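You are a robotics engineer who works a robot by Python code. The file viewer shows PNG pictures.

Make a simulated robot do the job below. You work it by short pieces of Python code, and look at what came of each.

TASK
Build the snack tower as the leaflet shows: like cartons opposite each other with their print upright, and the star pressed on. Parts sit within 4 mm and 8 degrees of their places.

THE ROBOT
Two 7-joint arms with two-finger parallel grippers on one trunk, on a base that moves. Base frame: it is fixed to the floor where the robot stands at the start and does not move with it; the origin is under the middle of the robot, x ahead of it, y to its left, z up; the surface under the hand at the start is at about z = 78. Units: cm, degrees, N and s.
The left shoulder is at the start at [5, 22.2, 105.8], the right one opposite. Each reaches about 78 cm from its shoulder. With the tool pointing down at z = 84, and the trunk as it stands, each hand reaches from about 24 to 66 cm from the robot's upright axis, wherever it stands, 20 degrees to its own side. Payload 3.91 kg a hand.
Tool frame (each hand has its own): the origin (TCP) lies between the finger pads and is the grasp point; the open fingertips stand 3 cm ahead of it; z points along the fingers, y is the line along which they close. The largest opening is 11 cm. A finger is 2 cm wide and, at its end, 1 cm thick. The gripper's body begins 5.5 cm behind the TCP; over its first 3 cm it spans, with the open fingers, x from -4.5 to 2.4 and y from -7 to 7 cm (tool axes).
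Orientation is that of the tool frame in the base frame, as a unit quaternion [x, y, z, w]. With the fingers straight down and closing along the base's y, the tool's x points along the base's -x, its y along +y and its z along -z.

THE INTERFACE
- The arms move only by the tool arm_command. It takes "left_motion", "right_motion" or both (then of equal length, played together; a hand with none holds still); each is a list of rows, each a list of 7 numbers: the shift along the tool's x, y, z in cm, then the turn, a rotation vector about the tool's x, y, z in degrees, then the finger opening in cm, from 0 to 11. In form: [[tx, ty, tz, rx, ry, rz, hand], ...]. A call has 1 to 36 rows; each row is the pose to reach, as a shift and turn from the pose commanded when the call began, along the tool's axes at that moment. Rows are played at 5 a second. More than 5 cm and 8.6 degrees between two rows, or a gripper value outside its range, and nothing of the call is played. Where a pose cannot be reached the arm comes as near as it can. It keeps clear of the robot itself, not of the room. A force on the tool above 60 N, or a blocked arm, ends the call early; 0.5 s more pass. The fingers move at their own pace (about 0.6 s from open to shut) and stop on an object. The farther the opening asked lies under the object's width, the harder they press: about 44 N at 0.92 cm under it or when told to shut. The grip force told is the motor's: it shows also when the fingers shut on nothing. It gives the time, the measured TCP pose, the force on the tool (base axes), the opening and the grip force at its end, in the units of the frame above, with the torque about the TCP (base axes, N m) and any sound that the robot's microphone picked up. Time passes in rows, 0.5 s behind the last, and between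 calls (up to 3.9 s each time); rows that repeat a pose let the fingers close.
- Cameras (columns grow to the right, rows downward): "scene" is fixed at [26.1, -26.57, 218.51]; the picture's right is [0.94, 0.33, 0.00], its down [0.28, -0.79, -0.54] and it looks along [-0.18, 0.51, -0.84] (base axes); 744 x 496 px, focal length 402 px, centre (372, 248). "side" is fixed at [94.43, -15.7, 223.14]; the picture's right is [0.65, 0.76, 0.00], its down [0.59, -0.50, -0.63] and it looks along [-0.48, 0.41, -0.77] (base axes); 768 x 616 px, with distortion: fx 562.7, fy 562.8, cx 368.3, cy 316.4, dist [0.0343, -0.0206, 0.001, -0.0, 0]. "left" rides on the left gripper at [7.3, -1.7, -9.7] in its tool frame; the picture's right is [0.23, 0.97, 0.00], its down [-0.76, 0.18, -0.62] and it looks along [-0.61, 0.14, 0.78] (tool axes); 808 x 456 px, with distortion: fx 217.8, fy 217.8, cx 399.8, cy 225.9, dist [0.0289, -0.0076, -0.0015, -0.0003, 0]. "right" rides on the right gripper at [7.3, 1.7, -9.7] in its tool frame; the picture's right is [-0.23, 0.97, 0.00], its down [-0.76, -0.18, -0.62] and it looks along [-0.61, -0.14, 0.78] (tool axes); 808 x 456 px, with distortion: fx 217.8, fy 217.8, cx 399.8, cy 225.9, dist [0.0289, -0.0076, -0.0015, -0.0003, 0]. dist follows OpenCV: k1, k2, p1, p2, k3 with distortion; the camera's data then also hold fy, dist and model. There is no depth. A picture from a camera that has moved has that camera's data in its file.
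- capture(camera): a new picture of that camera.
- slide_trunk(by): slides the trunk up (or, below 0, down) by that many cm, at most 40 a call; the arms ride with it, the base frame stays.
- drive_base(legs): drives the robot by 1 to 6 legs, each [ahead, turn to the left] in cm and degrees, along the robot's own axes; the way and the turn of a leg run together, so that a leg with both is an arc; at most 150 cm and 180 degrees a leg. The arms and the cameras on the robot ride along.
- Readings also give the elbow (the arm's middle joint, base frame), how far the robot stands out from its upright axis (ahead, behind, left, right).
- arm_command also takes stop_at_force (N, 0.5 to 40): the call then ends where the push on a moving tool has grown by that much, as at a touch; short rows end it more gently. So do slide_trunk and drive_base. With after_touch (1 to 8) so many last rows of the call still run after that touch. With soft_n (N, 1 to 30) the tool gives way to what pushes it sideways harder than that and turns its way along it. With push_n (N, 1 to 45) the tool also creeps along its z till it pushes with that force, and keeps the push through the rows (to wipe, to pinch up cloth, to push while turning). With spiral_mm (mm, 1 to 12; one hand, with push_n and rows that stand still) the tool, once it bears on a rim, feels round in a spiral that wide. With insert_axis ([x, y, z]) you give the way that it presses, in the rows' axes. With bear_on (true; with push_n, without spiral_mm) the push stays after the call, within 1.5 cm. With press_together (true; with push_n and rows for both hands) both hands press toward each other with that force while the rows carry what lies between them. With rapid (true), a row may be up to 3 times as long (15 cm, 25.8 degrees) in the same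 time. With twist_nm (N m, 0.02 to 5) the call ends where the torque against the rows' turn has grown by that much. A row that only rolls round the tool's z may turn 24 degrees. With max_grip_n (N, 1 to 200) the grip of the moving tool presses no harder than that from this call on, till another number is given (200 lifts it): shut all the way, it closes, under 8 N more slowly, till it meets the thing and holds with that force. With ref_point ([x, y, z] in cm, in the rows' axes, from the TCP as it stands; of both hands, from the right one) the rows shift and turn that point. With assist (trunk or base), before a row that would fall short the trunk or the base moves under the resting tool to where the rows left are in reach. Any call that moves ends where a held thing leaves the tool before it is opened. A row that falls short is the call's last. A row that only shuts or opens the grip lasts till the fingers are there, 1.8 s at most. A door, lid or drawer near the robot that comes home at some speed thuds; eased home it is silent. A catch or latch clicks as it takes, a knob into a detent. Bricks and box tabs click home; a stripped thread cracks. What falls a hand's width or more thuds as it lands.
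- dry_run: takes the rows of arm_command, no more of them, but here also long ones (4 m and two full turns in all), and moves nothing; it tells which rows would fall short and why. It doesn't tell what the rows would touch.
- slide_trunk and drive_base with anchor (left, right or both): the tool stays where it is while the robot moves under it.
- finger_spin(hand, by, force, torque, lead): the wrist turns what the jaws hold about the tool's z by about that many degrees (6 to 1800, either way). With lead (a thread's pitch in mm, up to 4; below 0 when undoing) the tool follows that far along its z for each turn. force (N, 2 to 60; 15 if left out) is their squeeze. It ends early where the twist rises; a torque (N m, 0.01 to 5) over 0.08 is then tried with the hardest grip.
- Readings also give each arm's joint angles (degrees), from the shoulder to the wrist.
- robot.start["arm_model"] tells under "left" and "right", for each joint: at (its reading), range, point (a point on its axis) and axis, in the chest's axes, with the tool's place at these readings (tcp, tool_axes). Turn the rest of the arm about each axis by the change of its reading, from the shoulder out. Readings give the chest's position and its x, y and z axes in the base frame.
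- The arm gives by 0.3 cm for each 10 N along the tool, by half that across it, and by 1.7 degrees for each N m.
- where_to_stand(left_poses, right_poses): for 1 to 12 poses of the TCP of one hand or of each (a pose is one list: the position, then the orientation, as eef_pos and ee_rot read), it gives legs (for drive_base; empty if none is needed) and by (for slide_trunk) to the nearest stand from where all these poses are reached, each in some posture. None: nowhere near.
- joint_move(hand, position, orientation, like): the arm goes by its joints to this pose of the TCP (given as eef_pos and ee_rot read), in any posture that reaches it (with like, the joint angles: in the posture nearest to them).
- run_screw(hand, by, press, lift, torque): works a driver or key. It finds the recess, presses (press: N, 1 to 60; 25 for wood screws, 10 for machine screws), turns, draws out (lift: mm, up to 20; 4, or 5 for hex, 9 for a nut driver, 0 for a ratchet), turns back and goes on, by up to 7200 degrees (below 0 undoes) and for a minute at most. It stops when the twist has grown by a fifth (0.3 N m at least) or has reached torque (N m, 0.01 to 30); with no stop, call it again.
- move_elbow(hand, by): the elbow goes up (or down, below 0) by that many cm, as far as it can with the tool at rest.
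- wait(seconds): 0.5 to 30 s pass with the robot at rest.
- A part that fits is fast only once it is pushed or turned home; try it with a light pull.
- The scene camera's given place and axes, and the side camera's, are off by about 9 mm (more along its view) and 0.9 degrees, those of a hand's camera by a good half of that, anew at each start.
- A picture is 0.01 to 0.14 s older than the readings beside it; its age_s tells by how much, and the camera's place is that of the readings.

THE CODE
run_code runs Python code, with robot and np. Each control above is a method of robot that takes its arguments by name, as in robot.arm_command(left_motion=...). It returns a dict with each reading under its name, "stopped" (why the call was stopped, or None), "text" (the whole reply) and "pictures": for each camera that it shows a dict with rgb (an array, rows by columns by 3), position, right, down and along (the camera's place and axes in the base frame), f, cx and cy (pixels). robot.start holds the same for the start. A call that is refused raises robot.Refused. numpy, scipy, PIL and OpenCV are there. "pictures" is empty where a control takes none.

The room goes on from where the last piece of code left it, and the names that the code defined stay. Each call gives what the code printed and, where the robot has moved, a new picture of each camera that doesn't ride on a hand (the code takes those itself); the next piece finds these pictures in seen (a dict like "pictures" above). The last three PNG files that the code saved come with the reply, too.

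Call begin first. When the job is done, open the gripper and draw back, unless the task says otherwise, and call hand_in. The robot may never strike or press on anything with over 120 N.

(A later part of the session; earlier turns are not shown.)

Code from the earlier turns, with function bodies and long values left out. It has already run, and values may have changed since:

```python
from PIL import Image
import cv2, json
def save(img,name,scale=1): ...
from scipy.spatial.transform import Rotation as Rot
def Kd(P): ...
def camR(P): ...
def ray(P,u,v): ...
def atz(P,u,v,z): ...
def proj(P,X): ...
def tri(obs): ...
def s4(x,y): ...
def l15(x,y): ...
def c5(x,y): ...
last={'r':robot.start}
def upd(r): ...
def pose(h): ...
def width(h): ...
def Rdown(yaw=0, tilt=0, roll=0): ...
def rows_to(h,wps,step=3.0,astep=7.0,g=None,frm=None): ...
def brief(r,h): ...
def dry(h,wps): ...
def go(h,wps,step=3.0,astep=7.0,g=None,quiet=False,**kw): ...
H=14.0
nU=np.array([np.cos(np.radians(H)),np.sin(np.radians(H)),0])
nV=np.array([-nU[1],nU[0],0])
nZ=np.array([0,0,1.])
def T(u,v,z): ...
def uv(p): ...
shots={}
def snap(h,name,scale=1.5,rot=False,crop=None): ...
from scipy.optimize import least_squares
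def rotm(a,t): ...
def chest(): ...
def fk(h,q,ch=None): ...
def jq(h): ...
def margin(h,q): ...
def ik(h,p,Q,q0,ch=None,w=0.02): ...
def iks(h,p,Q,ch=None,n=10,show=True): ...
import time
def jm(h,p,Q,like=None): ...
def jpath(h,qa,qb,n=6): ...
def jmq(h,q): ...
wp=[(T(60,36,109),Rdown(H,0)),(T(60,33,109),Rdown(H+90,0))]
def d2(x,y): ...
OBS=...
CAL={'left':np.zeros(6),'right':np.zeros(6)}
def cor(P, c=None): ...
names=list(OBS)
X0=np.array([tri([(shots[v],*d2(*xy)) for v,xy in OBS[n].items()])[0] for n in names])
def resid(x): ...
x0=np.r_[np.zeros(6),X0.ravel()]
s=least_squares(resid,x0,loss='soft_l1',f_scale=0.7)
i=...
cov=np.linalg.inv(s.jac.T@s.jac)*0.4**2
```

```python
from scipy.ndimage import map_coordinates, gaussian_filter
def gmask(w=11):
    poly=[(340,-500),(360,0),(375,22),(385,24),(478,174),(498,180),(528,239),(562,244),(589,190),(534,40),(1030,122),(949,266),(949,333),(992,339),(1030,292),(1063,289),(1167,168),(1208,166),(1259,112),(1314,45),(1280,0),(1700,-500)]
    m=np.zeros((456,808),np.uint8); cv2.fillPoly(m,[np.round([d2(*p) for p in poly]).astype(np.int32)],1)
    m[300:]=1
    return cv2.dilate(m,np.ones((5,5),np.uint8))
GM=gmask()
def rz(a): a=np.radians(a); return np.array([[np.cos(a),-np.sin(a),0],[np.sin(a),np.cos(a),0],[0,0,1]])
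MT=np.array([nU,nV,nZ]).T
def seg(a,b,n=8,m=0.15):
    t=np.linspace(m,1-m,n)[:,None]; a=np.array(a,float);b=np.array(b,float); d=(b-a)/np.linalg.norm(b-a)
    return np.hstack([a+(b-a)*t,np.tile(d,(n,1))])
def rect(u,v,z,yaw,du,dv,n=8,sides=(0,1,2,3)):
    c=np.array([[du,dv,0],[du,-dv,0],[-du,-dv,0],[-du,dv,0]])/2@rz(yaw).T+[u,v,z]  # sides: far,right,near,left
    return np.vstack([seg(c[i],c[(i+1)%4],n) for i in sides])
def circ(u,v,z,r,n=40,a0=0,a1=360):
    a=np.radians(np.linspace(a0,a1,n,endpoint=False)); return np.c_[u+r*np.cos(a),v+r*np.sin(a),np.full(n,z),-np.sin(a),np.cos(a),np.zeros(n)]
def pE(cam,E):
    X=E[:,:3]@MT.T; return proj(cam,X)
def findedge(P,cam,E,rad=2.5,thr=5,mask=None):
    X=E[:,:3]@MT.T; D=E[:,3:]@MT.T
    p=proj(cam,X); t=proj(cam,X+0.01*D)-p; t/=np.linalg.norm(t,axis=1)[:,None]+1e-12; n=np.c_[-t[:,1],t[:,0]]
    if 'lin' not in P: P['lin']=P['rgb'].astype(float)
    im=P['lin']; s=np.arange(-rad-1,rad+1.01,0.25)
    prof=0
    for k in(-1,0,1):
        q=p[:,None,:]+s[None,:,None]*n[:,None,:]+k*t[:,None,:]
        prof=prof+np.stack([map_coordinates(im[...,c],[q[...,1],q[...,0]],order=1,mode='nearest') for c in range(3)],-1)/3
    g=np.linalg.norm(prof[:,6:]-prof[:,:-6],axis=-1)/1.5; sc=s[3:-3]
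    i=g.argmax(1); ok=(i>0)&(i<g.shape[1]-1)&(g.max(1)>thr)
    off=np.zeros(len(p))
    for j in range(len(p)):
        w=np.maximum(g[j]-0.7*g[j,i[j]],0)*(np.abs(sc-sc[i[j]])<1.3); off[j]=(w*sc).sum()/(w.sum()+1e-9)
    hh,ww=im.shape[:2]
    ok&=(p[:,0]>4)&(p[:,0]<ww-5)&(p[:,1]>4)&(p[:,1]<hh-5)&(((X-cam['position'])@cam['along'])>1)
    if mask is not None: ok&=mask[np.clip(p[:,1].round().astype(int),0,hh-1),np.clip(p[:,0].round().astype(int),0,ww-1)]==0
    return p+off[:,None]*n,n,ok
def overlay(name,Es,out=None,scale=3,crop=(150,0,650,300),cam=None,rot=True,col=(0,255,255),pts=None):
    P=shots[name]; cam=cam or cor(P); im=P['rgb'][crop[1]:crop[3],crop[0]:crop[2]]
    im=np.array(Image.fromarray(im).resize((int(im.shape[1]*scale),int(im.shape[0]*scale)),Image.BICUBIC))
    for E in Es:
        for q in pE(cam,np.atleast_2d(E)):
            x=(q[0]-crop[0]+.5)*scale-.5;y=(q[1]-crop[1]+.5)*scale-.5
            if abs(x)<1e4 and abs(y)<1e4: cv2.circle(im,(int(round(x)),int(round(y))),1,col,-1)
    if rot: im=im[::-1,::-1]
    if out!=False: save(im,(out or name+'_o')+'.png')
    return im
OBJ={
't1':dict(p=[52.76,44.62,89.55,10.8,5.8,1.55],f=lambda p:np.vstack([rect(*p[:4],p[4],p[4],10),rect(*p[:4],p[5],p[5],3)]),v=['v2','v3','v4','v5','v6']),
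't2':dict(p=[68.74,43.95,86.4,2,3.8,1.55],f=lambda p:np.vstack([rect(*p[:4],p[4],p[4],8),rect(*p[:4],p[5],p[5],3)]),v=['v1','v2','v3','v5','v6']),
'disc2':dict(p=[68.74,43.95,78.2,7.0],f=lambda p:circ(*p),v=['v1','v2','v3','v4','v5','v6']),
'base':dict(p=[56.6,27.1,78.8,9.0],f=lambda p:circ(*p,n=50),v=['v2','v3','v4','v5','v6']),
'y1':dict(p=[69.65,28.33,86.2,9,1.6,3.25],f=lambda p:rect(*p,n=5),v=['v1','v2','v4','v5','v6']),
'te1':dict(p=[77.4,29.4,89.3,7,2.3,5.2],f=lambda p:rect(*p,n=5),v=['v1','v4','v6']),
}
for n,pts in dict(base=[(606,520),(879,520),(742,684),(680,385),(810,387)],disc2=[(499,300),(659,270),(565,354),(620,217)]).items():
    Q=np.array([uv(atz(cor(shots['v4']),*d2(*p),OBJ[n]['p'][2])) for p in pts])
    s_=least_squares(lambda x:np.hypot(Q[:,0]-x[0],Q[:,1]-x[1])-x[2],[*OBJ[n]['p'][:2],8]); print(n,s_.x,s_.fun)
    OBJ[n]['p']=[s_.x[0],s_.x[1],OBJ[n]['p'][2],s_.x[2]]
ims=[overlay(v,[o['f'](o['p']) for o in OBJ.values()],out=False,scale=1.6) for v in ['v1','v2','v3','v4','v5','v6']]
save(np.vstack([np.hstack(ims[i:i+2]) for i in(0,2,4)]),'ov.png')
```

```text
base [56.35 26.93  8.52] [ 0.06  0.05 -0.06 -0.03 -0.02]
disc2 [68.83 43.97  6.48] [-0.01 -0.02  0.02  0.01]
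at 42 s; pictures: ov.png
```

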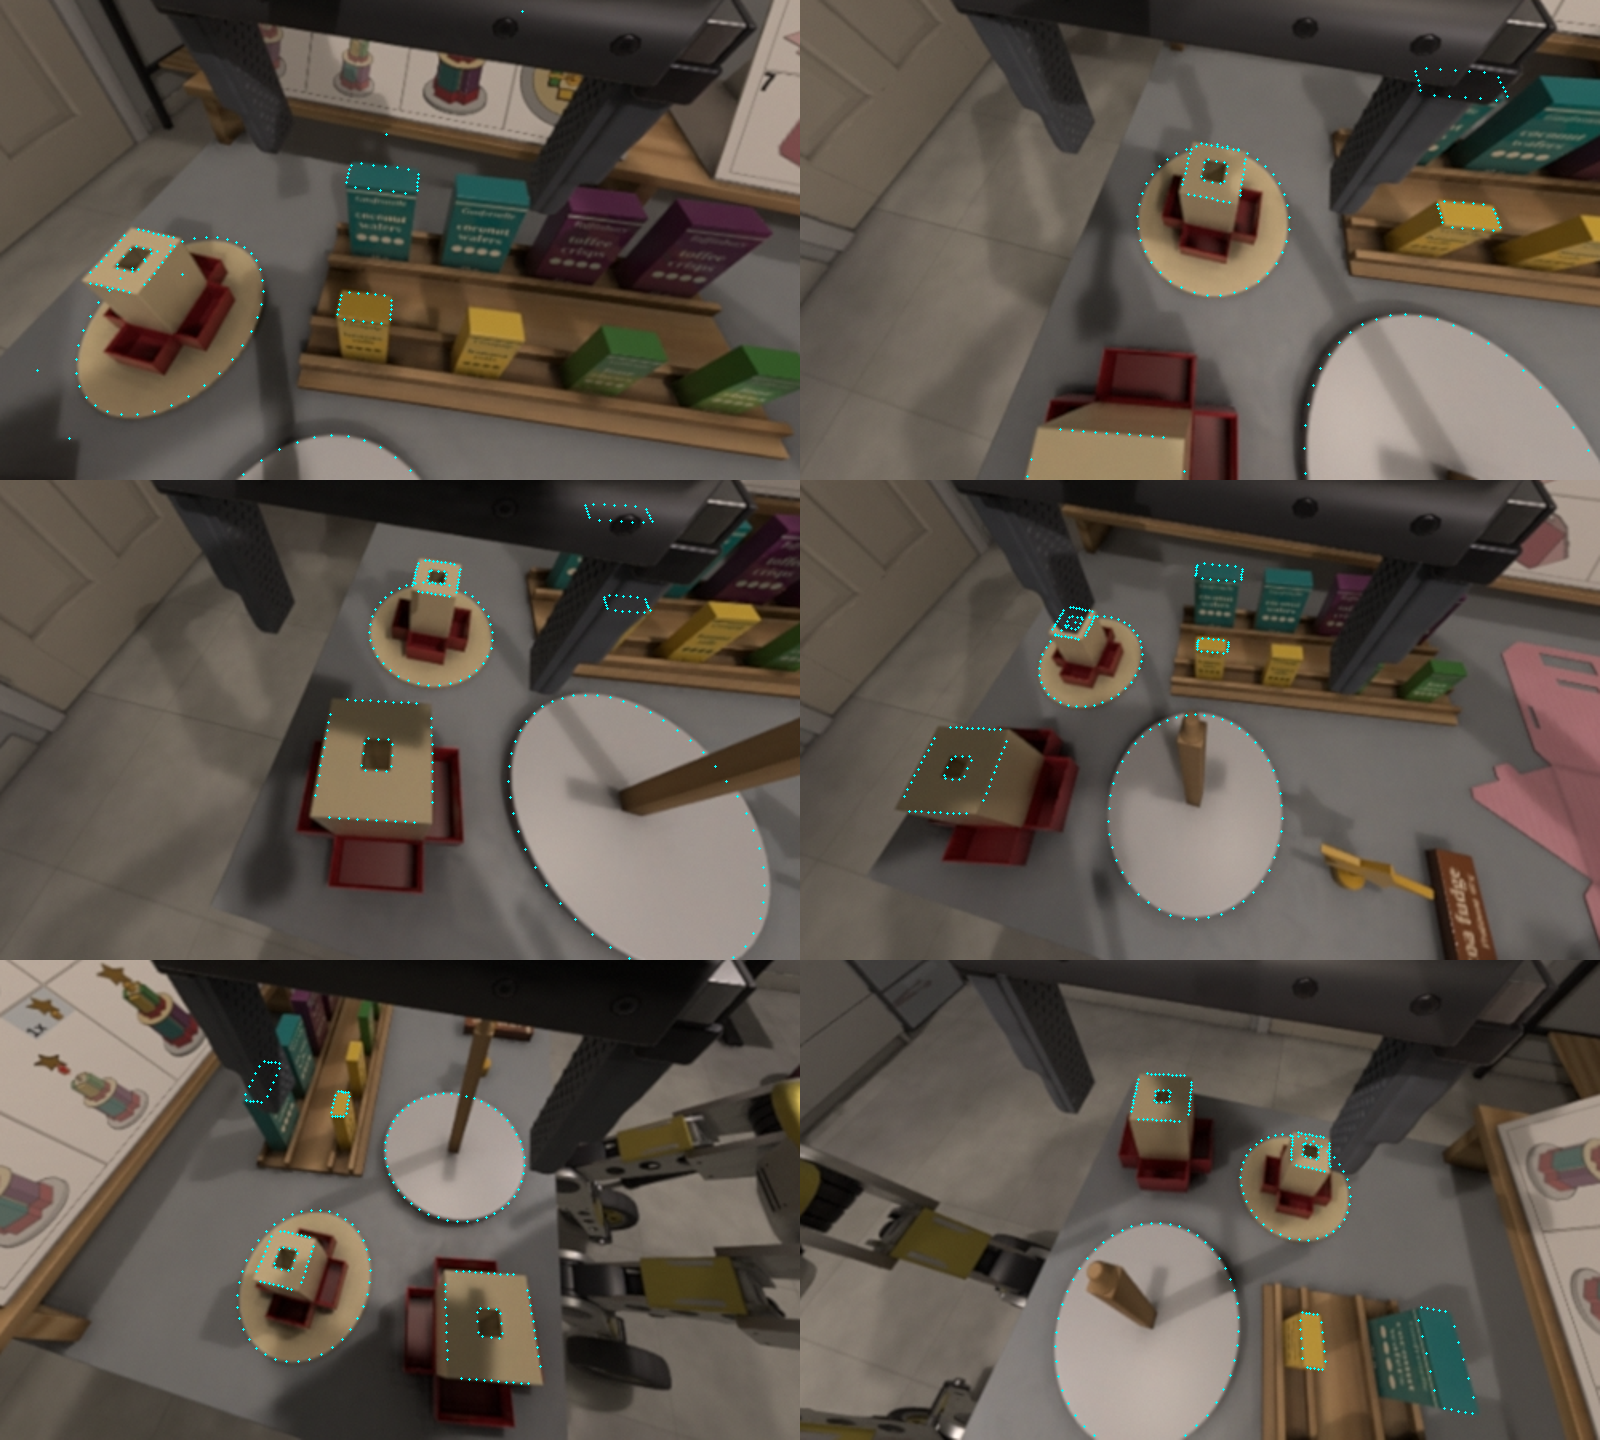

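```python
VD={}
def camv(v,c=None,dv=None):
    P=cor(shots[v],c); dv=VD.get(v) if dv is None else dv
    return cor(dict(P,h='left'),dv) if dv is not None else P
def fit(objs,cal=False,perview=False,rads=(3,2,1.5),sp=0.05,sr=0.1,verbose=True,thr=5):
    ns=list(objs); views=sorted({v for n in ns for v in objs[n]['v']})
    sizes=[len(objs[n]['p']) for n in ns]; idx=np.cumsum([0]+sizes)
    x=np.concatenate([np.array(objs[n]['p'],float) for n in ns]); xp=x.copy()
    sig=np.concatenate([np.array(objs[n].get('s',[10]*len(objs[n]['p'])),float) for n in ns]); N=len(x)
    hs=sorted({shots[v]['h'] for v in views}) if cal else []
    x=np.concatenate([x]+[CAL[h] for h in hs]+([VD.get(v,np.zeros(6)) for v in views] if perview else []))
    def cams(x):
        o={}
        for j,v in enumerate(views):
            c=x[N+6*hs.index(shots[v]['h']):][:6] if cal else None
            o[v]=camv(v,c,x[N+6*len(hs)+6*j:][:6] if perview else None)
        return o
    for rad in rads:
        cs=cams(x); M={}
        for k,n in enumerate(ns):
            E=objs[n]['f'](x[idx[k]:idx[k+1]])
            for v in objs[n]['v']:
                q,nn,ok=findedge(shots[v],cs[v],E,rad,thr=thr,mask=shots[v].get('mask',GM if shots[v]['h']=='left' else GM[:,::-1]))
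                if 'vis' in objs[n]: ok&=objs[n]['vis'](x[idx[k]:idx[k+1]],uv(cs[v]['position']))
                if ok.any(): M[n,v]=(q[ok],nn[ok],ok)
        def f(x,det=False):
            cs=cams(x); out={}
            for k,n in enumerate(ns):
                E=objs[n]['f'](x[idx[k]:idx[k+1]])
                for v in objs[n]['v']:
                    if (n,v) in M:
                        q,nn,ok=M[n,v]; out[n,v]=((pE(cs[v],E[ok])-q)*nn).sum(1)
            if det: return out
            pri=[(x[:N]-xp)/sig*0.3]
            for j in range(len(hs)): pri.append(x[N+6*j:][:6]/np.array([.4,.4,.8,.5,.5,.5])*0.3)
            if perview: pri.append((x[N+6*len(hs):].reshape(-1,6)/np.array([sp]*3+[sr]*3)).ravel()*0.6)
            o=np.concatenate(list(out.values())); o=np.sign(o)*0.4*np.sqrt(np.log1p((o/0.4)**2))
            return np.concatenate([o]+pri)
        s=least_squares(f,x,max_nfev=15); x=s.x
    det=f(x,True); sd=np.sqrt(np.diag(np.linalg.inv(s.jac.T@s.jac)))*0.4
    for k,n in enumerate(ns):
        objs[n]['p']=x[idx[k]:idx[k+1]].copy()
        if verbose: print(n,objs[n]['p'],'+-',sd[idx[k]:idx[k+1]],{v:(len(det[n,v]),round(float(np.median(np.abs(det[n,v]))),2)) for v in objs[n]['v'] if (n,v) in det})
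    for j,h in enumerate(hs): CAL[h]=x[N+6*j:][:6].copy(); print('cal',h,CAL[h],sd[N+6*j:][:6])
    if perview:
        for j,v in enumerate(views):
            VD[v]=x[N+6*len(hs)+6*j:][:6].copy()
            if verbose: print(v,VD[v])
t0=time.time();fit(OBJ,cal=True,perview=True);print(time.time()-t0)
for v in ['v1','v2','v3','v4','v5','v6']:
    P=shots[v];p,Q=P['tcp'];print(Q.inv().apply(P['position']-p),Q.inv().apply(P['along']).round(4),P['age_s'])
```

```text
t1 [52.76 44.63 89.65 10.48  5.82  1.5 ] +- [0.04 0.03 0.23 0.19 0.01 0.01] {'v2': (12, 0.06), 'v3': (52, 0.08), 'v4': (43, 0.12), 'v5': (52, 0.12), 'v6': (43, 0.13)}
t2 [68.73 43.91 86.58  1.62  3.83  1.47] +- [0.03 0.03 0.23 0.32 0.01 0.01] {'v1': (44, 0.07), 'v2': (41, 0.12), 'v3': (44, 0.1), 'v5': (43, 0.12), 'v6': (32, 0.08)}
disc2 [68.75 43.92 78.04  6.41] +- [0.04 0.04 0.24 0.01] {'v1': (36, 0.07), 'v2': (38, 0.1), 'v3': (36, 0.1), 'v4': (33, 0.06), 'v5': (40, 0.06), 'v6': (34, 0.09)}
base [56.4  26.89 79.31  8.46] +- [0.04 0.04 0.24 0.02] {'v2': (23, 0.05), 'v3': (40, 0.05), 'v4': (50, 0.05), 'v5': (46, 0.07), 'v6': (42, 0.1)}
y1 [69.56 28.36 86.54  7.81  1.55  3.2 ] +- [0.04 0.03 0.23 0.53 0.02 0.02] {'v1': (20, 0.1), 'v2': (20, 0.05), 'v4': (20, 0.1), 'v5': (19, 0.06), 'v6': (20, 0.13)}
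te1 [77.49 29.42 89.17  7.7   2.47  5.22] +- [0.08 0.04 0.25 0.5  0.03 0.03] {'v1': (20, 0.17), 'v4': (20, 0.15), 'v6': (20, 0.18)}
cal left [ 0.05 -0.19 -1.09 -0.1   0.4  -0.51] [0.03 0.14 0.17 0.05 0.09 0.11]
v1 [ 0.04 -0.01  0.03 -0.02  0.03 -0.01]
v2 [-0.02  0.04 -0.03  0.01 -0.02 -0.  ]
v3 [-0.01 -0.    0.03 -0.01  0.04 -0.04]
v4 [-0.03 -0.04  0.    0.11 -0.07 -0.02]
v5 [ 0.    0.   -0.03 -0.04 -0.01  0.06]
v6 [ 0.02  0.01 -0.   -0.04  0.02  0.  ]
30.06211543083191
[ 7.41 -1.86 -9.73] [-0.61  0.14  0.78] 0.038
[ 7.28 -1.73 -9.52] [-0.61  0.14  0.78] 0.046
[ 7.4  -1.79 -9.77] [-0.61  0.14  0.78] 0.05
[ 7.29 -1.66 -9.65] [-0.61  0.14  0.78] 0.024
[ 7.18 -1.82 -9.62] [-0.61  0.14  0.78] 0.033
[ 7.17 -1.62 -9.71] [-0.61  0.14  0.78] 0.049
at 42 s; pictures: none, as the robot has not moved
```

```python
acc=[]
for v in ['leaf1','leaf2','v1','v2','v3','v4','v5','v6']:
    P=shots[v];p,Q=P['tcp'];acc.append((Q.inv().apply(P['position']-p),Q.inv()*Rot.from_matrix(camR(P))))
MR=Rot.concatenate([a[1] for a in acc]).mean(); print(np.mean([a[0] for a in acc],0),MR.as_matrix().T.round(4).tolist(),[round(float(np.degrees((MR.inv()*a[1]).magnitude())),2) for a in acc])
Mn=np.array([[0.2265,0.9740,0],[-0.7619,0.1772,-0.6229],[-0.6068,0.1411,0.7823]]).T
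MOUNT={'left':(np.array([7.3,-1.7,-9.7]),Rot.from_matrix(Mn)),'right':(np.array([7.3,1.7,-9.7]),Rot.from_matrix(np.diag([1,-1,1])@Mn@np.diag([-1,1,1])))}
def toolcam(h):
    t,Q=MOUNT[h]; M=Q.as_matrix(); P=dict(shots['v1']); P.update(position=t,right=M[:,0],down=M[:,1],along=M[:,2],h=h); return cor(P)
tc=toolcam('left');print(tc['position'])
for z in(2.8,3,3.2):
    print(z,[atz(tc,*d2(*p),z)[:2] for p in[(558,238),(585,190),(530,235),(953,328),(953,266),(990,333)]])
def zoom(name,box,scale=10,out=None,rot=True,gain=1.0):
    # box in the 2.5x display coordinates
    x0,y0,x1,y1=box; a=d2(x1,y1); b=d2(x0,y0); crop=(max(0,int(a[0])),max(0,int(a[1])),int(b[0]),int(b[1]))
    return crop
im=[]
for v,box in[('v4',(660,330,820,530)),('v6',(550,420,710,620)),('v5',(800,60,960,260))]:
    c=zoom(v,box); a=shots[v]['rgb'][c[1]:c[1]+80,c[0]:c[0]+64][::-1,::-1]; im.append(np.array(Image.fromarray(a).resize((512,640),Image.BICUBIC)));print(c)
save(np.hstack(im),'z.png')
```

```text
[ 7.32 -1.73 -9.69] [[0.2272, 0.9739, -0.0002], [-0.7617, 0.1776, -0.6231], [-0.6068, 0.1417, 0.7822]] [0.08, 0.17, 0.12, 0.06, 0.17, 0.14, 0.18, 0.13]
[  8.11  -1.84 -10.44]
2.8 [array([1.08, 5.52]), array([-0.72,  5.51]), array([1.18, 6.35]), array([ 1.18, -5.51]), array([-0.67, -5.5 ]), array([ 1.09, -6.42])]
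3 [array([0.98, 5.63]), array([-0.85,  5.62]), array([1.07, 6.47]), array([ 1.08, -5.57]), array([-0.8 , -5.56]), array([ 0.99, -6.49])]
3.2 [array([0.87, 5.74]), array([-0.99,  5.73]), array([0.97, 6.59]), array([ 0.98, -5.62]), array([-0.94, -5.61]), array([ 0.88, -6.55])]
(371, 87, 435, 167)
(415, 51, 479, 131)
(315, 195, 379, 275)
at 42 s; pictures: z.png
```

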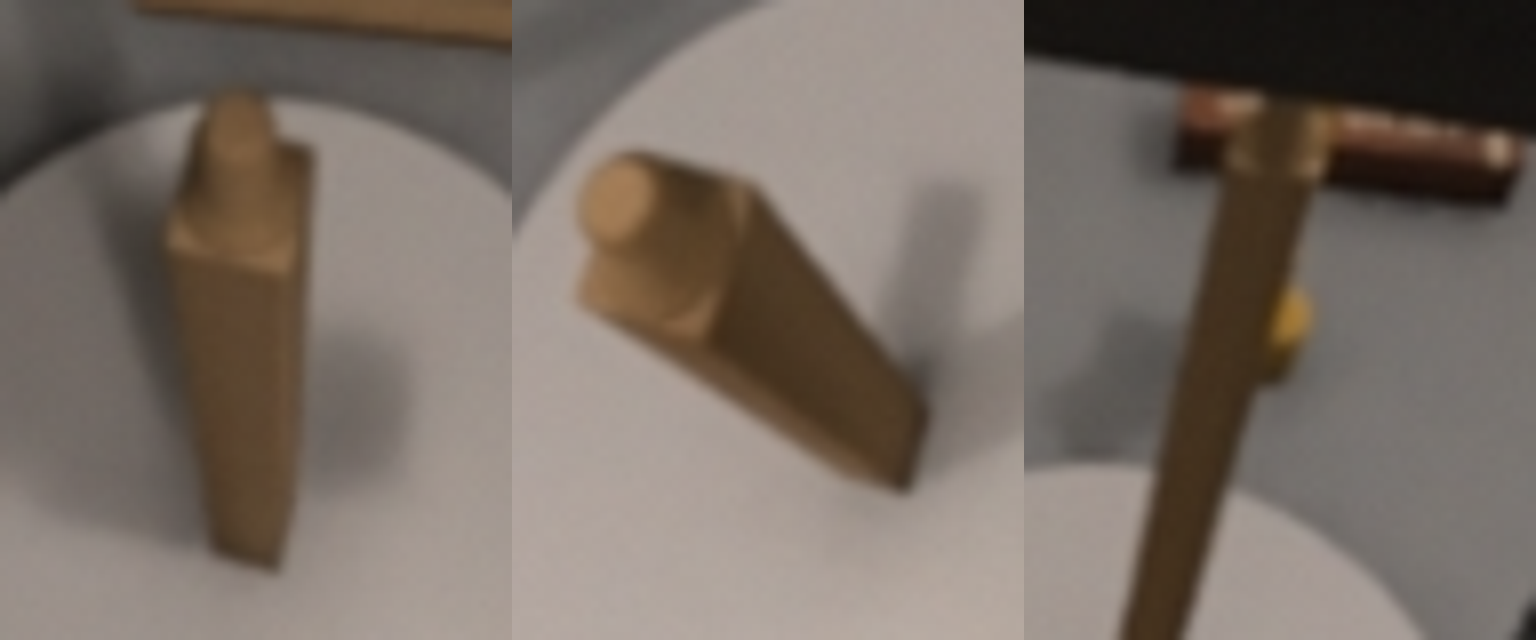

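```python
MOUNT['left']=(np.array([7.31,-1.71,-9.69]),Rot.from_matrix(np.array([[0.2272,0.9738,0],[-0.7618,0.1777,-0.6230],[-0.6067,0.1415,0.7822]]).T))
MOUNT['right']=(np.array([7.31,1.71,-9.69]),Rot.from_matrix(np.diag([1,-1,1])@MOUNT['left'][1].as_matrix()@np.diag([-1,1,1])))
def z8(c,x,y,k): x=x-512*k; return (c[0]+63-((x+.5)/8-.5),c[1]+79-((y+.5)/8-.5))
c4,c6=(371,87),(415,51)
pp={'NR':(z8(c4,291,275,0),z8(c6,703,344,1)),'NL':(z8(c4,167,246,0),z8(c6,576,299,1)),'FR':(z8(c4,316,148,0),z8(c6,755,180,1)),'tip':(z8(c4,237,120,0),z8(c6,615,200,1))}
for k,(a,b) in pp.items():
    X,e=tri([(camv('v4'),*a),(camv('v6'),*b)]);print(k,uv(X),e)
def corners(p,z,s=None):
    s=p[3] if s is None else s
    return np.array([[1,1,0],[1,-1,0],[-1,-1,0],[-1,1,0]])*s/2@rz(p[2]).T+[p[0],p[1],z]
def postE(p,z0=80,n=14):
    a=corners(p,z0);b=corners(p,p[4]); return np.vstack([seg(a[i],b[i],n,0.03) for i in range(4)]+[seg(b[i],b[(i+1)%4],3,0.2) for i in range(4)])
def postvis(p,c,n=14):
    a=corners(p,0); d=a[:,:2]-c[:2]; m=d.mean(0); ang=np.arctan2(m[0]*d[:,1]-m[1]*d[:,0],d@m)
    k=np.zeros(4,bool);k[ang.argmax()]=k[ang.argmin()]=True
    return np.r_[np.repeat(k,n),np.zeros(12,bool)]
PO={'post':dict(p=[56.4,26.9,0,1.25,100],s=[1,1,20,1,0.01],f=postE,vis=postvis,v=['v3','v4','v5','v6'])}
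```

```text
NR [56.47 26.35 96.82] [0.009755649945659646, 0.009755649945661624]
NL [55.73 26.87 99.68] [0.6496362959191685, 0.6496362959191556]
FR [57.07 26.88 99.94] [0.6669270153616922, 0.6669270153616943]
tip [ 56.42  26.89 101.74] [0.03715263199028511, 0.03715263199028482]
at 42 s; pictures: none, as the robot has not moved
```

```python
pp={'NR':(z8(c4,291,275,0),z8(c6,576,299,1)),'FR':(z8(c4,316,148,0),z8(c6,703,344,1))}
for k,(a,b) in pp.items():
    X,e=tri([(camv('v4'),*a),(camv('v6'),*b)]);print(k,uv(X),e)
print('NL',uv(atz(camv('v4'),*z8(c4,167,246,0),X[2])),'FL',uv(atz(camv('v6'),*z8(c6,755,180,1),X[2])))
PO['post']['p']=[56.4,26.9,0,1.25,X[2]]
fit(PO)
# pocket rims, tier 1
t1=OBJ['t1']['p'];t2=OBJ['t2']['p']
def loc(t,X): return (uv(X)-[t[0],t[1],0])@rz(t[3])
for nm,ob in dict(NL=dict(v3=(639,634),v4=(347,596),v6=(631,246)),RF=dict(v3=(841,419),v2=(809,644),v5=(805,465),v6=(733,343)),RN=dict(v3=(850,568),v5=(901,470),v6=(653,339)),FL=dict(v2=(601,544),v5=(756,642),v6=(771,249)),FR=dict(v2=(745,553),v5=(761,512),v4=(522,390))).items():
    X,e=tri([(camv(v),*d2(*xy)) for v,xy in ob.items()]);print(nm,loc(t1,X),np.round(e,2))
for nm,ob in dict(NL=dict(v2=(719,392),v1=(289,548),v3=(760,260)),NR=dict(v2=(793,404),v1=(380,570),v3=(819,268)),RF=dict(v2=(848,298),v1=(480,444),v5=(591,420)),RN=dict(v2=(838,369),v1=(437,529),v5=(649,432))).items():
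    X,e=tri([(camv(v),*d2(*xy)) for v,xy in ob.items()]);print('t2',nm,loc(t2,X),np.round(e,2))
im=[]
for v,box in[('v3',(580,380,880,680)),('v2',(660,200,860,420))]:
    c=zoom(v,box); a=shots[v]['rgb'][c[1]:c[1]+120,c[0]:c[0]+120][::-1,::-1]; im.append(np.array(Image.fromarray((255*(a/255)**0.7).astype(np.uint8)).resize((840,840),Image.BICUBIC)));print(c)
save(np.hstack(im),'z.png')
```

```text
NR [55.76 26.22 99.51] [0.015925666173483816, 0.01592566617349057]
FR [57.1  26.22 99.51] [0.023665812405078184, 0.023665812405089543]
NL [55.73 27.54 99.51] FL [57.04 27.6  99.51]
post [56.43 26.89 -0.19  1.33 99.51] +- [0.01 0.01 0.61 0.01 0.01] {'v3': (28, 0.18), 'v4': (27, 0.21), 'v5': (26, 0.13), 'v6': (28, 0.09)}
NL [-5.67  2.72 81.23] [0.21 0.18 0.39]
RF [ 2.96 -5.44 81.43] [0.13 0.08 0.1  0.2 ]
RN [-2.86 -5.47 81.42] [0.14 0.07 0.2 ]
FL [ 5.53  2.88 81.23] [0.   0.03 0.03]
FR [ 5.54 -2.93 81.  ] [0.05 0.1  0.06]
t2 NL [-3.9   1.77 80.4 ] [0.2  0.14 0.1 ]
t2 NR [-3.47 -1.9  79.52] [0.21 0.2  0.33]
t2 RF [ 1.89 -3.73 80.55] [0.09 0.1  0.12]
t2 RN [-1.84 -3.81 80.12] [0.11 0.11 0.21]
(347, 27, 467, 147)
(355, 131, 435, 219)
at 42 s; pictures: z.png
```

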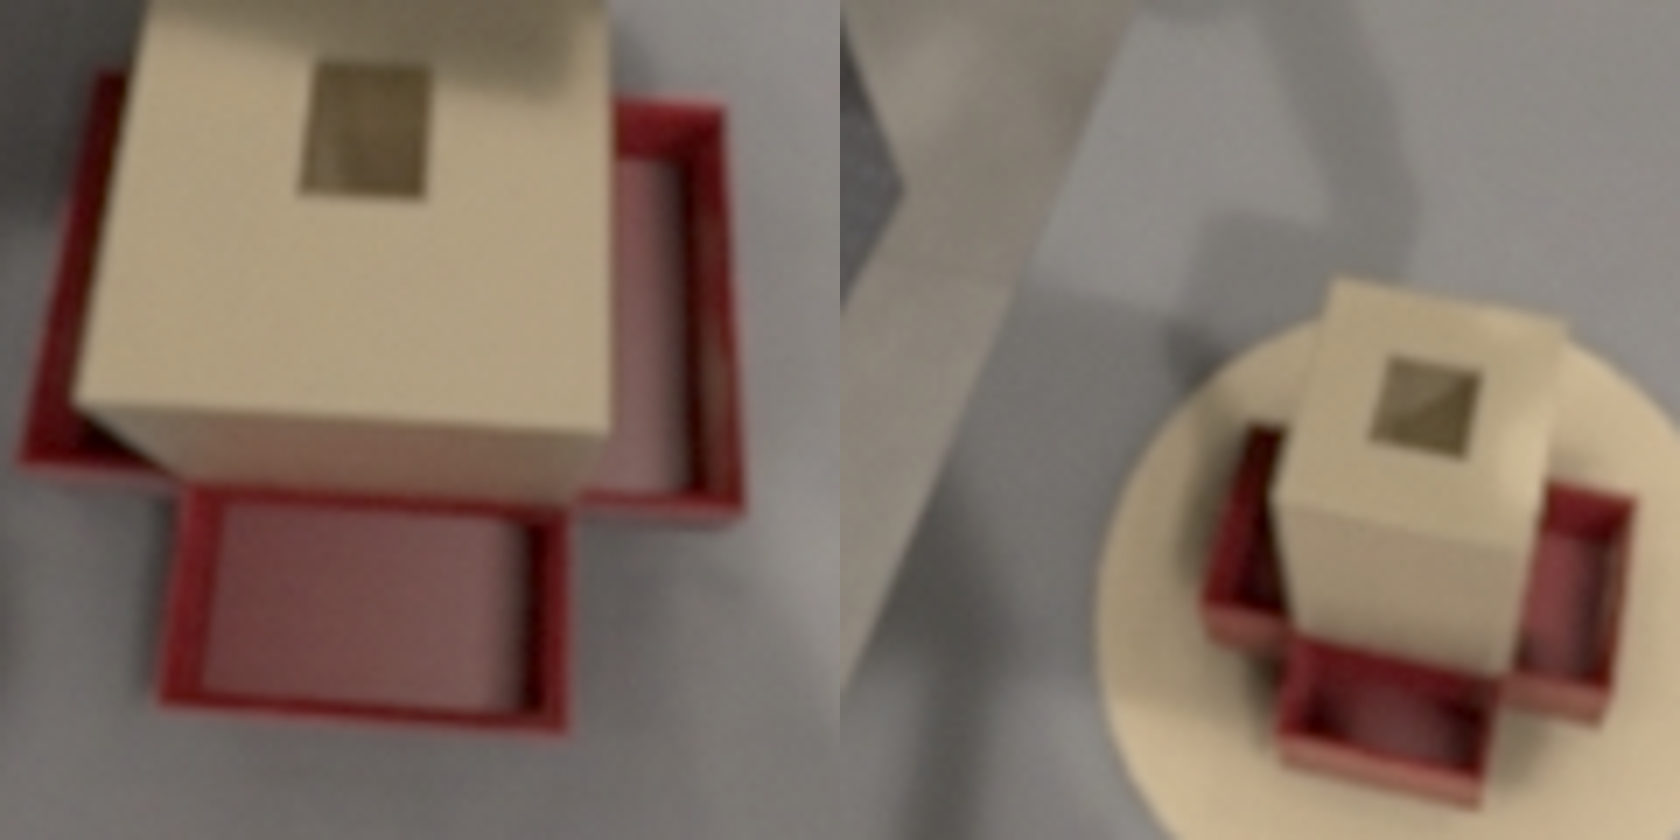

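```python
TP={}
def sync(h):
    P=robot.capture(camera=h)['pictures'][h]; t,Q=MOUNT[h]
    Rt=Rot.from_matrix(camR(P))*Q.inv(); TP[h]=(np.array(P['position'])-Rt.apply(t),Rt); return P
def upd(r):
    if 'left_eef_pos' in r: last['r']=r; TP.clear()
    return r
def pose(h):
    if h not in TP: sync(h)
    return TP[h]
def RT(yaw,tilt=0,roll=0): return Rdown(H+yaw,tilt,roll)
def ytr(Q):
    e=(Rot.from_euler('z',-H,degrees=True)*Q*Rot.from_quat([0,1,0,0]).inv()).as_euler('ZYX',degrees=True); return np.array([e[0],-e[1],e[2]])
def brief(r,h):
    p,Q=pose(h)
    print(h,'t',r['time'],'uvz',uv(p),'yaw/tilt/roll',ytr(Q),'F',uv(r[h+'_ft_force']).round(1),'T',uv(r[h+'_wrist_torque']),'w',r[h+'_width'],'gf',r[h+'_gripper_force'],'stop',r['stopped'],'q',jq(h).round(0))
    ex=[l for l in r['text'].split('\n') if not l.startswith(('time','left_','right_','trunk travel','robot x','stands out','chest','left joints allow','right joints allow'))]
    if ex: print('   ',ex)
print(pose('left')[0],last['r']['left_eef_pos'],ytr(pose('left')[1]))
post=PO['post']['p']; print(uv(chest()[0]))
def hd(a): return np.array([np.cos(np.radians(a)),np.sin(np.radians(a)),0])
def TT(x): return T(*x)
def chain(h,poses,ch=None,q0=None,show=True):
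    q=jq(h) if q0 is None else q0; worst=99
    for p,Q in poses:
        q,e=ik(h,p,Q,q,ch); m=margin(h,q).min() if e<0.15 else -e; worst=min(worst,m)
        if show: print('  ',uv(p).round(1),ytr(Q).round(0),'q',q.round(0),'marg',round(m),'elb',uv(fk(h,q,ch)[2][3]).round(0))
    return worst
ya=t1[3]-90
g1=np.array([t1[0],t1[1],t1[2]-2.5])-hd(ya)*1.0
pl=np.array([post[0],post[1],0])-hd(-90)*1.0
chain('left',[(T(58,42,109),RT(0,0)),(T(54,50,104),RT(ya,20)),(TT(g1-hd(ya)*6+[0,0,4]),RT(ya,55)),(TT(g1),RT(ya,55)),(TT(g1+[0,0,25.5]),RT(ya,55)),(TT(pl+[0,0,112.5]),RT(-90,55)),(TT(pl+[0,0,100]),RT(-90,55)),(TT(pl+[0,0,88.5]),RT(-90,55))])
```

```text
[ 50.03  46.57 108.87] [50.16, 46.45, 108.85] [90.46  0.23 -0.16]
[ 14.74  17.37 105.85]
   [ 58.  42. 109.] [ 0. -0.  0.] q [ 139.   43. -118.   90.  124.  -99.   40.] marg 16 elb [ 35.  59. 122.]
   [ 54.  50. 104.] [-80.  20.   0.] q [ 136.   72. -114.  101.  122.  -94.  -49.] marg 21 elb [ 28.  67. 113.]
   [51.5 51.5 91.2] [-80.  55.   0.] q [ 107.   93. -114.  102.  143.  -70.  -84.] marg 21 elb [ 20.  69. 105.]
   [52.6 45.6 87.2] [-80.  55.   0.] q [ 83.  87. -97. 108. 142. -56. -83.] marg 22 elb [ 23.  69. 105.]
   [ 52.6  45.6 112.7] [-80.  55.   0.] q [ 91.  78. -56.  99. 140. -87. -43.] marg 24 elb [ 27.  68. 107.]
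   [ 56.4  27.9 112.5] [-90.  55.   0.] q [ 93.  50. -60.  99. 130. -76. -33.] marg 34 elb [ 40.  61. 108.]
   [ 56.4  27.9 100. ] [-90.  55.   0.] q [ 78.  56. -65. 109. 124. -63. -43.] marg 35 elb [ 37.  64. 103.]
   [56.4 27.9 88.5] [-90.  55.   0.] q [ 65.  57. -71. 108. 119. -54. -55.] marg 36 elb [36. 64. 99.]
at 42 s; pictures: none, as the robot has not moved
```

```python
r=go('left',[(T(58,42,109),RT(0,0))])
wp=[(T(54,48,104),RT(ya,25)),(TT(g1-hd(ya)*6+[0,0,7]),RT(ya,55))]
dry('left',wp)
r=go('left',wp)
P=snap('left','v7',0); overlay('v7',[OBJ[k]['f'](OBJ[k]['p']) for k in OBJ]+[postE(post)]);
```

```text
left t 45.0 uvz [ 58.23  42.05 109.01] yaw/tilt/roll [-0.43  0.12  0.02] F [-0.2  0.3  0. ] T [0.   0.02 0.  ] w 10.99 gf 0.0 stop None q [ 129.   46. -103.   89.  117. -105.   43.]
every row is in reach
left t 48.8 uvz [51.32 51.13 94.19] yaw/tilt/roll [-79.35  55.18   0.24] F [ 0.3 -1.2 -0.3] T [0.02 0.   0.01] w 10.99 gf 0.0 stop None q [ 100.   93. -101.  103.  143.  -72.  -79.]
at 49 s; pictures: scene, side, v7_o.png
```

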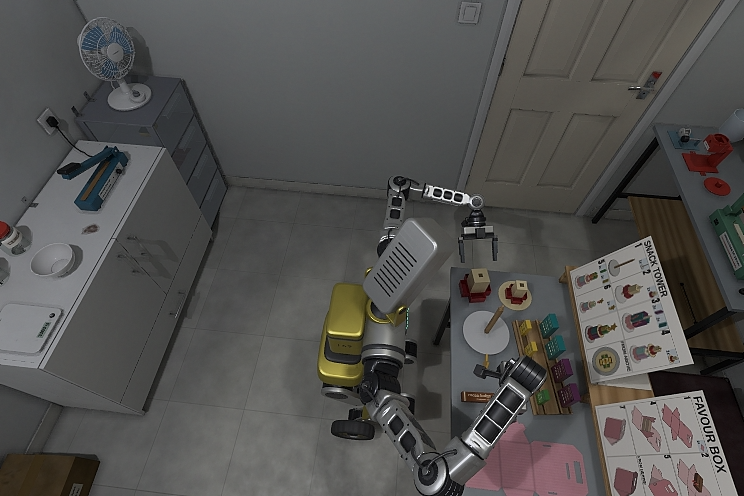

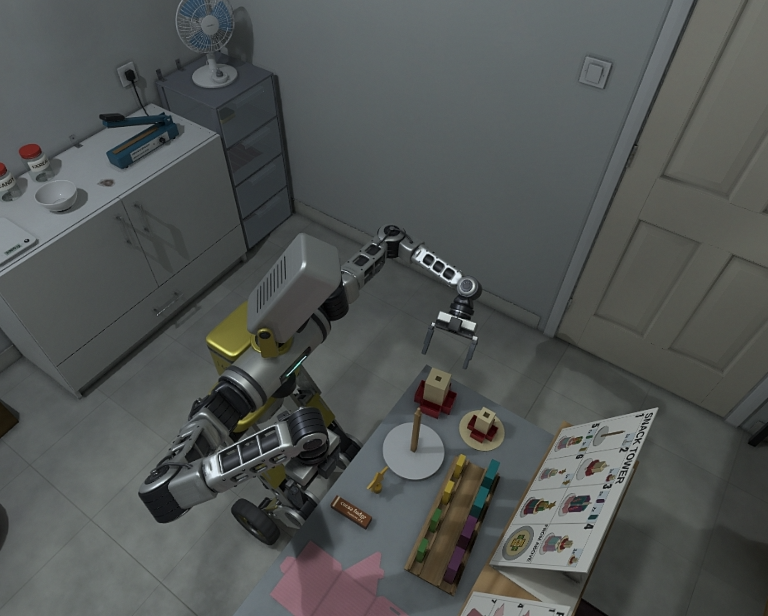

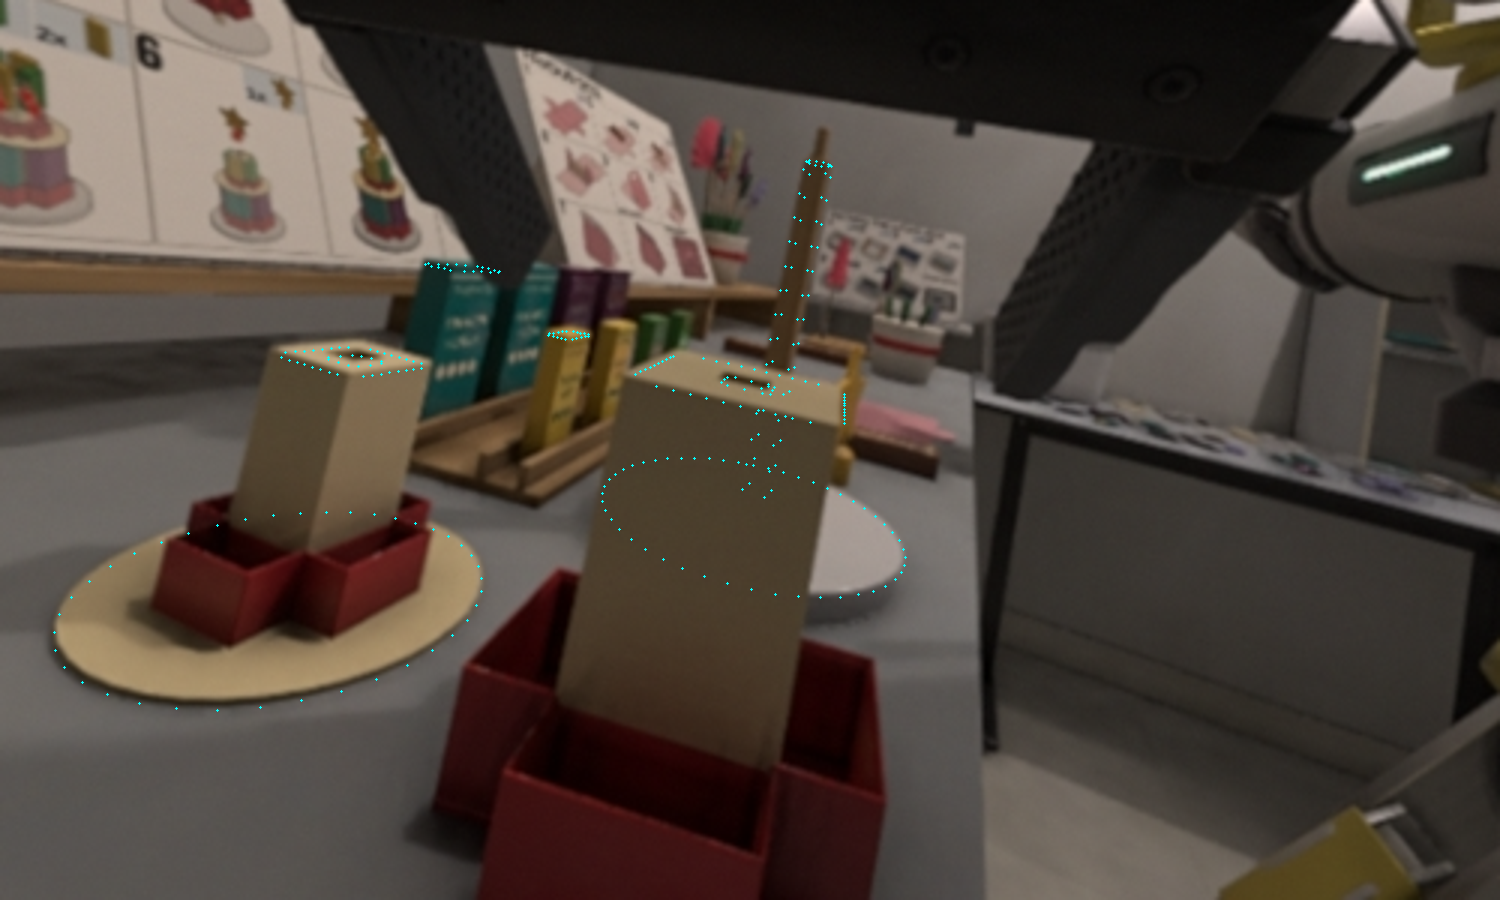

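```python
def coreE(p,z0,n=10): # p: u,v,ztop,yaw,side,hole
    q=[p[0],p[1],p[3],p[4]]; a=corners(q,z0);b=corners(q,p[2]); return np.vstack([seg(a[i],b[i],n,0.08) for i in range(4)])
def silv(p,c,n=10):
    a=corners([p[0],p[1],p[3],p[4]],0); d=a[:,:2]-c[:2]; m=d.mean(0); ang=np.arctan2(m[0]*d[:,1]-m[1]*d[:,0],d@m)
    k=np.zeros(4,bool);k[ang.argmax()]=k[ang.argmin()]=True
    return np.repeat(k,n)
OBJ['t1']['f']=lambda p:np.vstack([rect(*p[:4],p[4],p[4],10),rect(*p[:4],p[5],p[5],3),coreE(p,82)])
OBJ['t1']['vis']=lambda p,c:np.r_[np.ones(40,bool),np.full(12,c[2]>102),silv(p,c)&(c[2]<102)]
OBJ['t2']['f']=lambda p:np.vstack([rect(*p[:4],p[4],p[4],8),rect(*p[:4],p[5],p[5],3),coreE(p,81)])
OBJ['t2']['vis']=lambda p,c:np.r_[np.ones(32,bool),np.full(12,c[2]>102),silv(p,c)&(c[2]<102)]
for k in['t1','t2','disc2']: OBJ[k]['v']=OBJ[k]['v']+['v7']
OBJ['post']=PO['post']
fit(OBJ,cal=True,perview=True,rads=(3.5,2))
print(toolcam('left')['position'])
overlay('v7',[OBJ[k]['f'](OBJ[k]['p']) for k in OBJ]);
```

```text
t1 [52.81 44.61 89.75 10.41  5.82  1.5 ] +- [0.03 0.03 0.06 0.14 0.01 0.01] {'v2': (12, 0.06), 'v3': (52, 0.08), 'v4': (42, 0.14), 'v5': (52, 0.12), 'v6': (45, 0.11), 'v7': (57, 0.2)}
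t2 [68.74 43.88 86.75  1.6   3.83  1.47] +- [0.03 0.03 0.06 0.3  0.01 0.01] {'v1': (44, 0.07), 'v2': (41, 0.13), 'v3': (44, 0.1), 'v5': (42, 0.12), 'v6': (33, 0.13), 'v7': (49, 0.28)}
disc2 [68.77 43.89 78.22  6.4 ] +- [0.03 0.03 0.06 0.01] {'v1': (37, 0.08), 'v2': (38, 0.11), 'v3': (37, 0.1), 'v4': (34, 0.06), 'v5': (40, 0.07), 'v6': (35, 0.09), 'v7': (32, 0.06)}
base [56.44 26.89 79.45  8.44] +- [0.03 0.03 0.06 0.01] {'v2': (23, 0.04), 'v3': (40, 0.06), 'v4': (50, 0.06), 'v5': (46, 0.06), 'v6': (42, 0.09)}
y1 [69.58 28.36 86.69  7.78  1.55  3.2 ] +- [0.03 0.03 0.06 0.52 0.02 0.01] {'v1': (20, 0.11), 'v2': (20, 0.05), 'v4': (20, 0.09), 'v5': (19, 0.07), 'v6': (20, 0.15)}
te1 [77.49 29.42 89.33  7.69  2.46  5.21] +- [0.07 0.04 0.11 0.49 0.03 0.03] {'v1': (20, 0.16), 'v4': (20, 0.14), 'v6': (20, 0.18)}
post [56.45 26.89 -0.54  1.33 99.51] +- [0.03 0.03 0.61 0.01 0.01] {'v3': (28, 0.09), 'v4': (25, 0.19), 'v5': (26, 0.05), 'v6': (28, 0.02)}
cal left [ 0.03 -0.13 -1.15 -0.13  0.39 -0.51] [0.03 0.05 0.06 0.04 0.06 0.06]
v1 [ 0.05  0.01  0.03 -0.06  0.05  0.01]
v2 [-0.03  0.05 -0.03 -0.01 -0.03  0.01]
v3 [-0.01 -0.    0.02 -0.09  0.03 -0.  ]
v4 [-0.02 -0.04  0.01  0.08 -0.07 -0.03]
v5 [ 0.03  0.01 -0.02 -0.05  0.03  0.1 ]
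v6 [ 0.02  0.01 -0.01 -0.    0.01 -0.01]
v7 [-0.05 -0.03 -0.    0.13 -0.02 -0.09]
[  8.11  -1.87 -10.51]
at 49 s; pictures: v7_o.png
```

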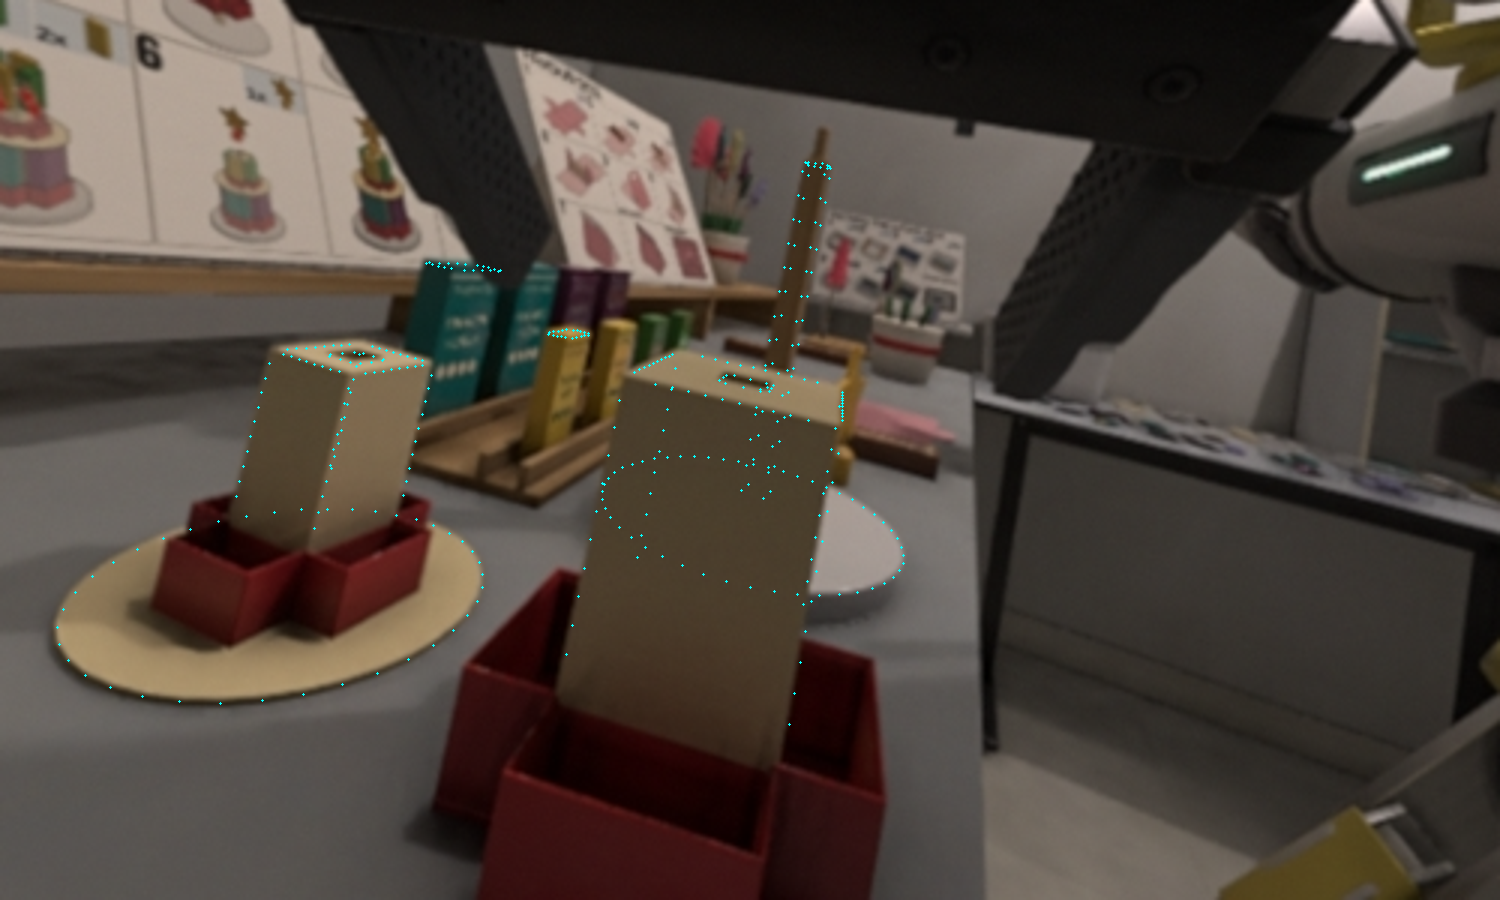

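```python
def fine(h,p,Q,tol=0.05,atol=0.25,n=3,**kw):
    for i in range(n):
        p0,Q0=pose(h); e=np.linalg.norm(p0-p); a=np.degrees((Q0.inv()*Q).magnitude())
        if e<tol and a<atol: break
        rows=rows_to(h,[(p,Q)],1.0,3.0); rows+= [rows[-1]]
        r=upd(robot.arm_command(**{h+'_motion':rows},**kw))
        if r['stopped']: break
    brief(last['r'],h); return last['r']
t1=OBJ['t1']['p'];t2=OBJ['t2']['p'];post=OBJ['post']['p']
ya=t1[3]-90
g1=np.array([t1[0],t1[1],t1[2]-2.6])-hd(ya)*0.8
r=go('left',[(TT(g1-hd(ya)*2.0+[0,0,1.5]),RT(ya,55))],step=1.5,g=9.0)
r=go('left',[(TT(g1),RT(ya,55))],step=1,stop_at_force=5)
r=fine('left',TT(g1),RT(ya,55)); print(g1,ya)
P=snap('left','v8',0); overlay('v8',[OBJ[k]['f'](OBJ[k]['p']) for k in ['t1','t2']]);
```

```text
left t 50.2 uvz [52.34 47.58 88.41] yaw/tilt/roll [-79.07  55.12  -0.73] F [ 0.3 -1.   0. ] T [ 0.    0.   -0.01] w 9.01 gf 0.1 stop None q [  93.   88. -106.  106.  143.  -61.  -84.]
left t 51.6 uvz [52.59 45.45 87.16] yaw/tilt/roll [-79.78  54.73   0.05] F [-0.   0.2  0.2] T [0. 0. 0.] w 9.01 gf 0.1 stop None q [  91.   86. -106.  108.  142.  -56.  -83.]
left t 53.3 uvz [52.91 45.29 87.07] yaw/tilt/roll [-79.78  54.74   0.08] F [ 0.3 -0.2 -0.3] T [ 0.02 -0.   -0.01] w 9.01 gf 0.0 stop None q [  91.   86. -106.  107.  142.  -56.  -83.]
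[52.66 45.39 87.15] -79.58809602808145
at 53 s; pictures: scene, side, v8_o.png
```

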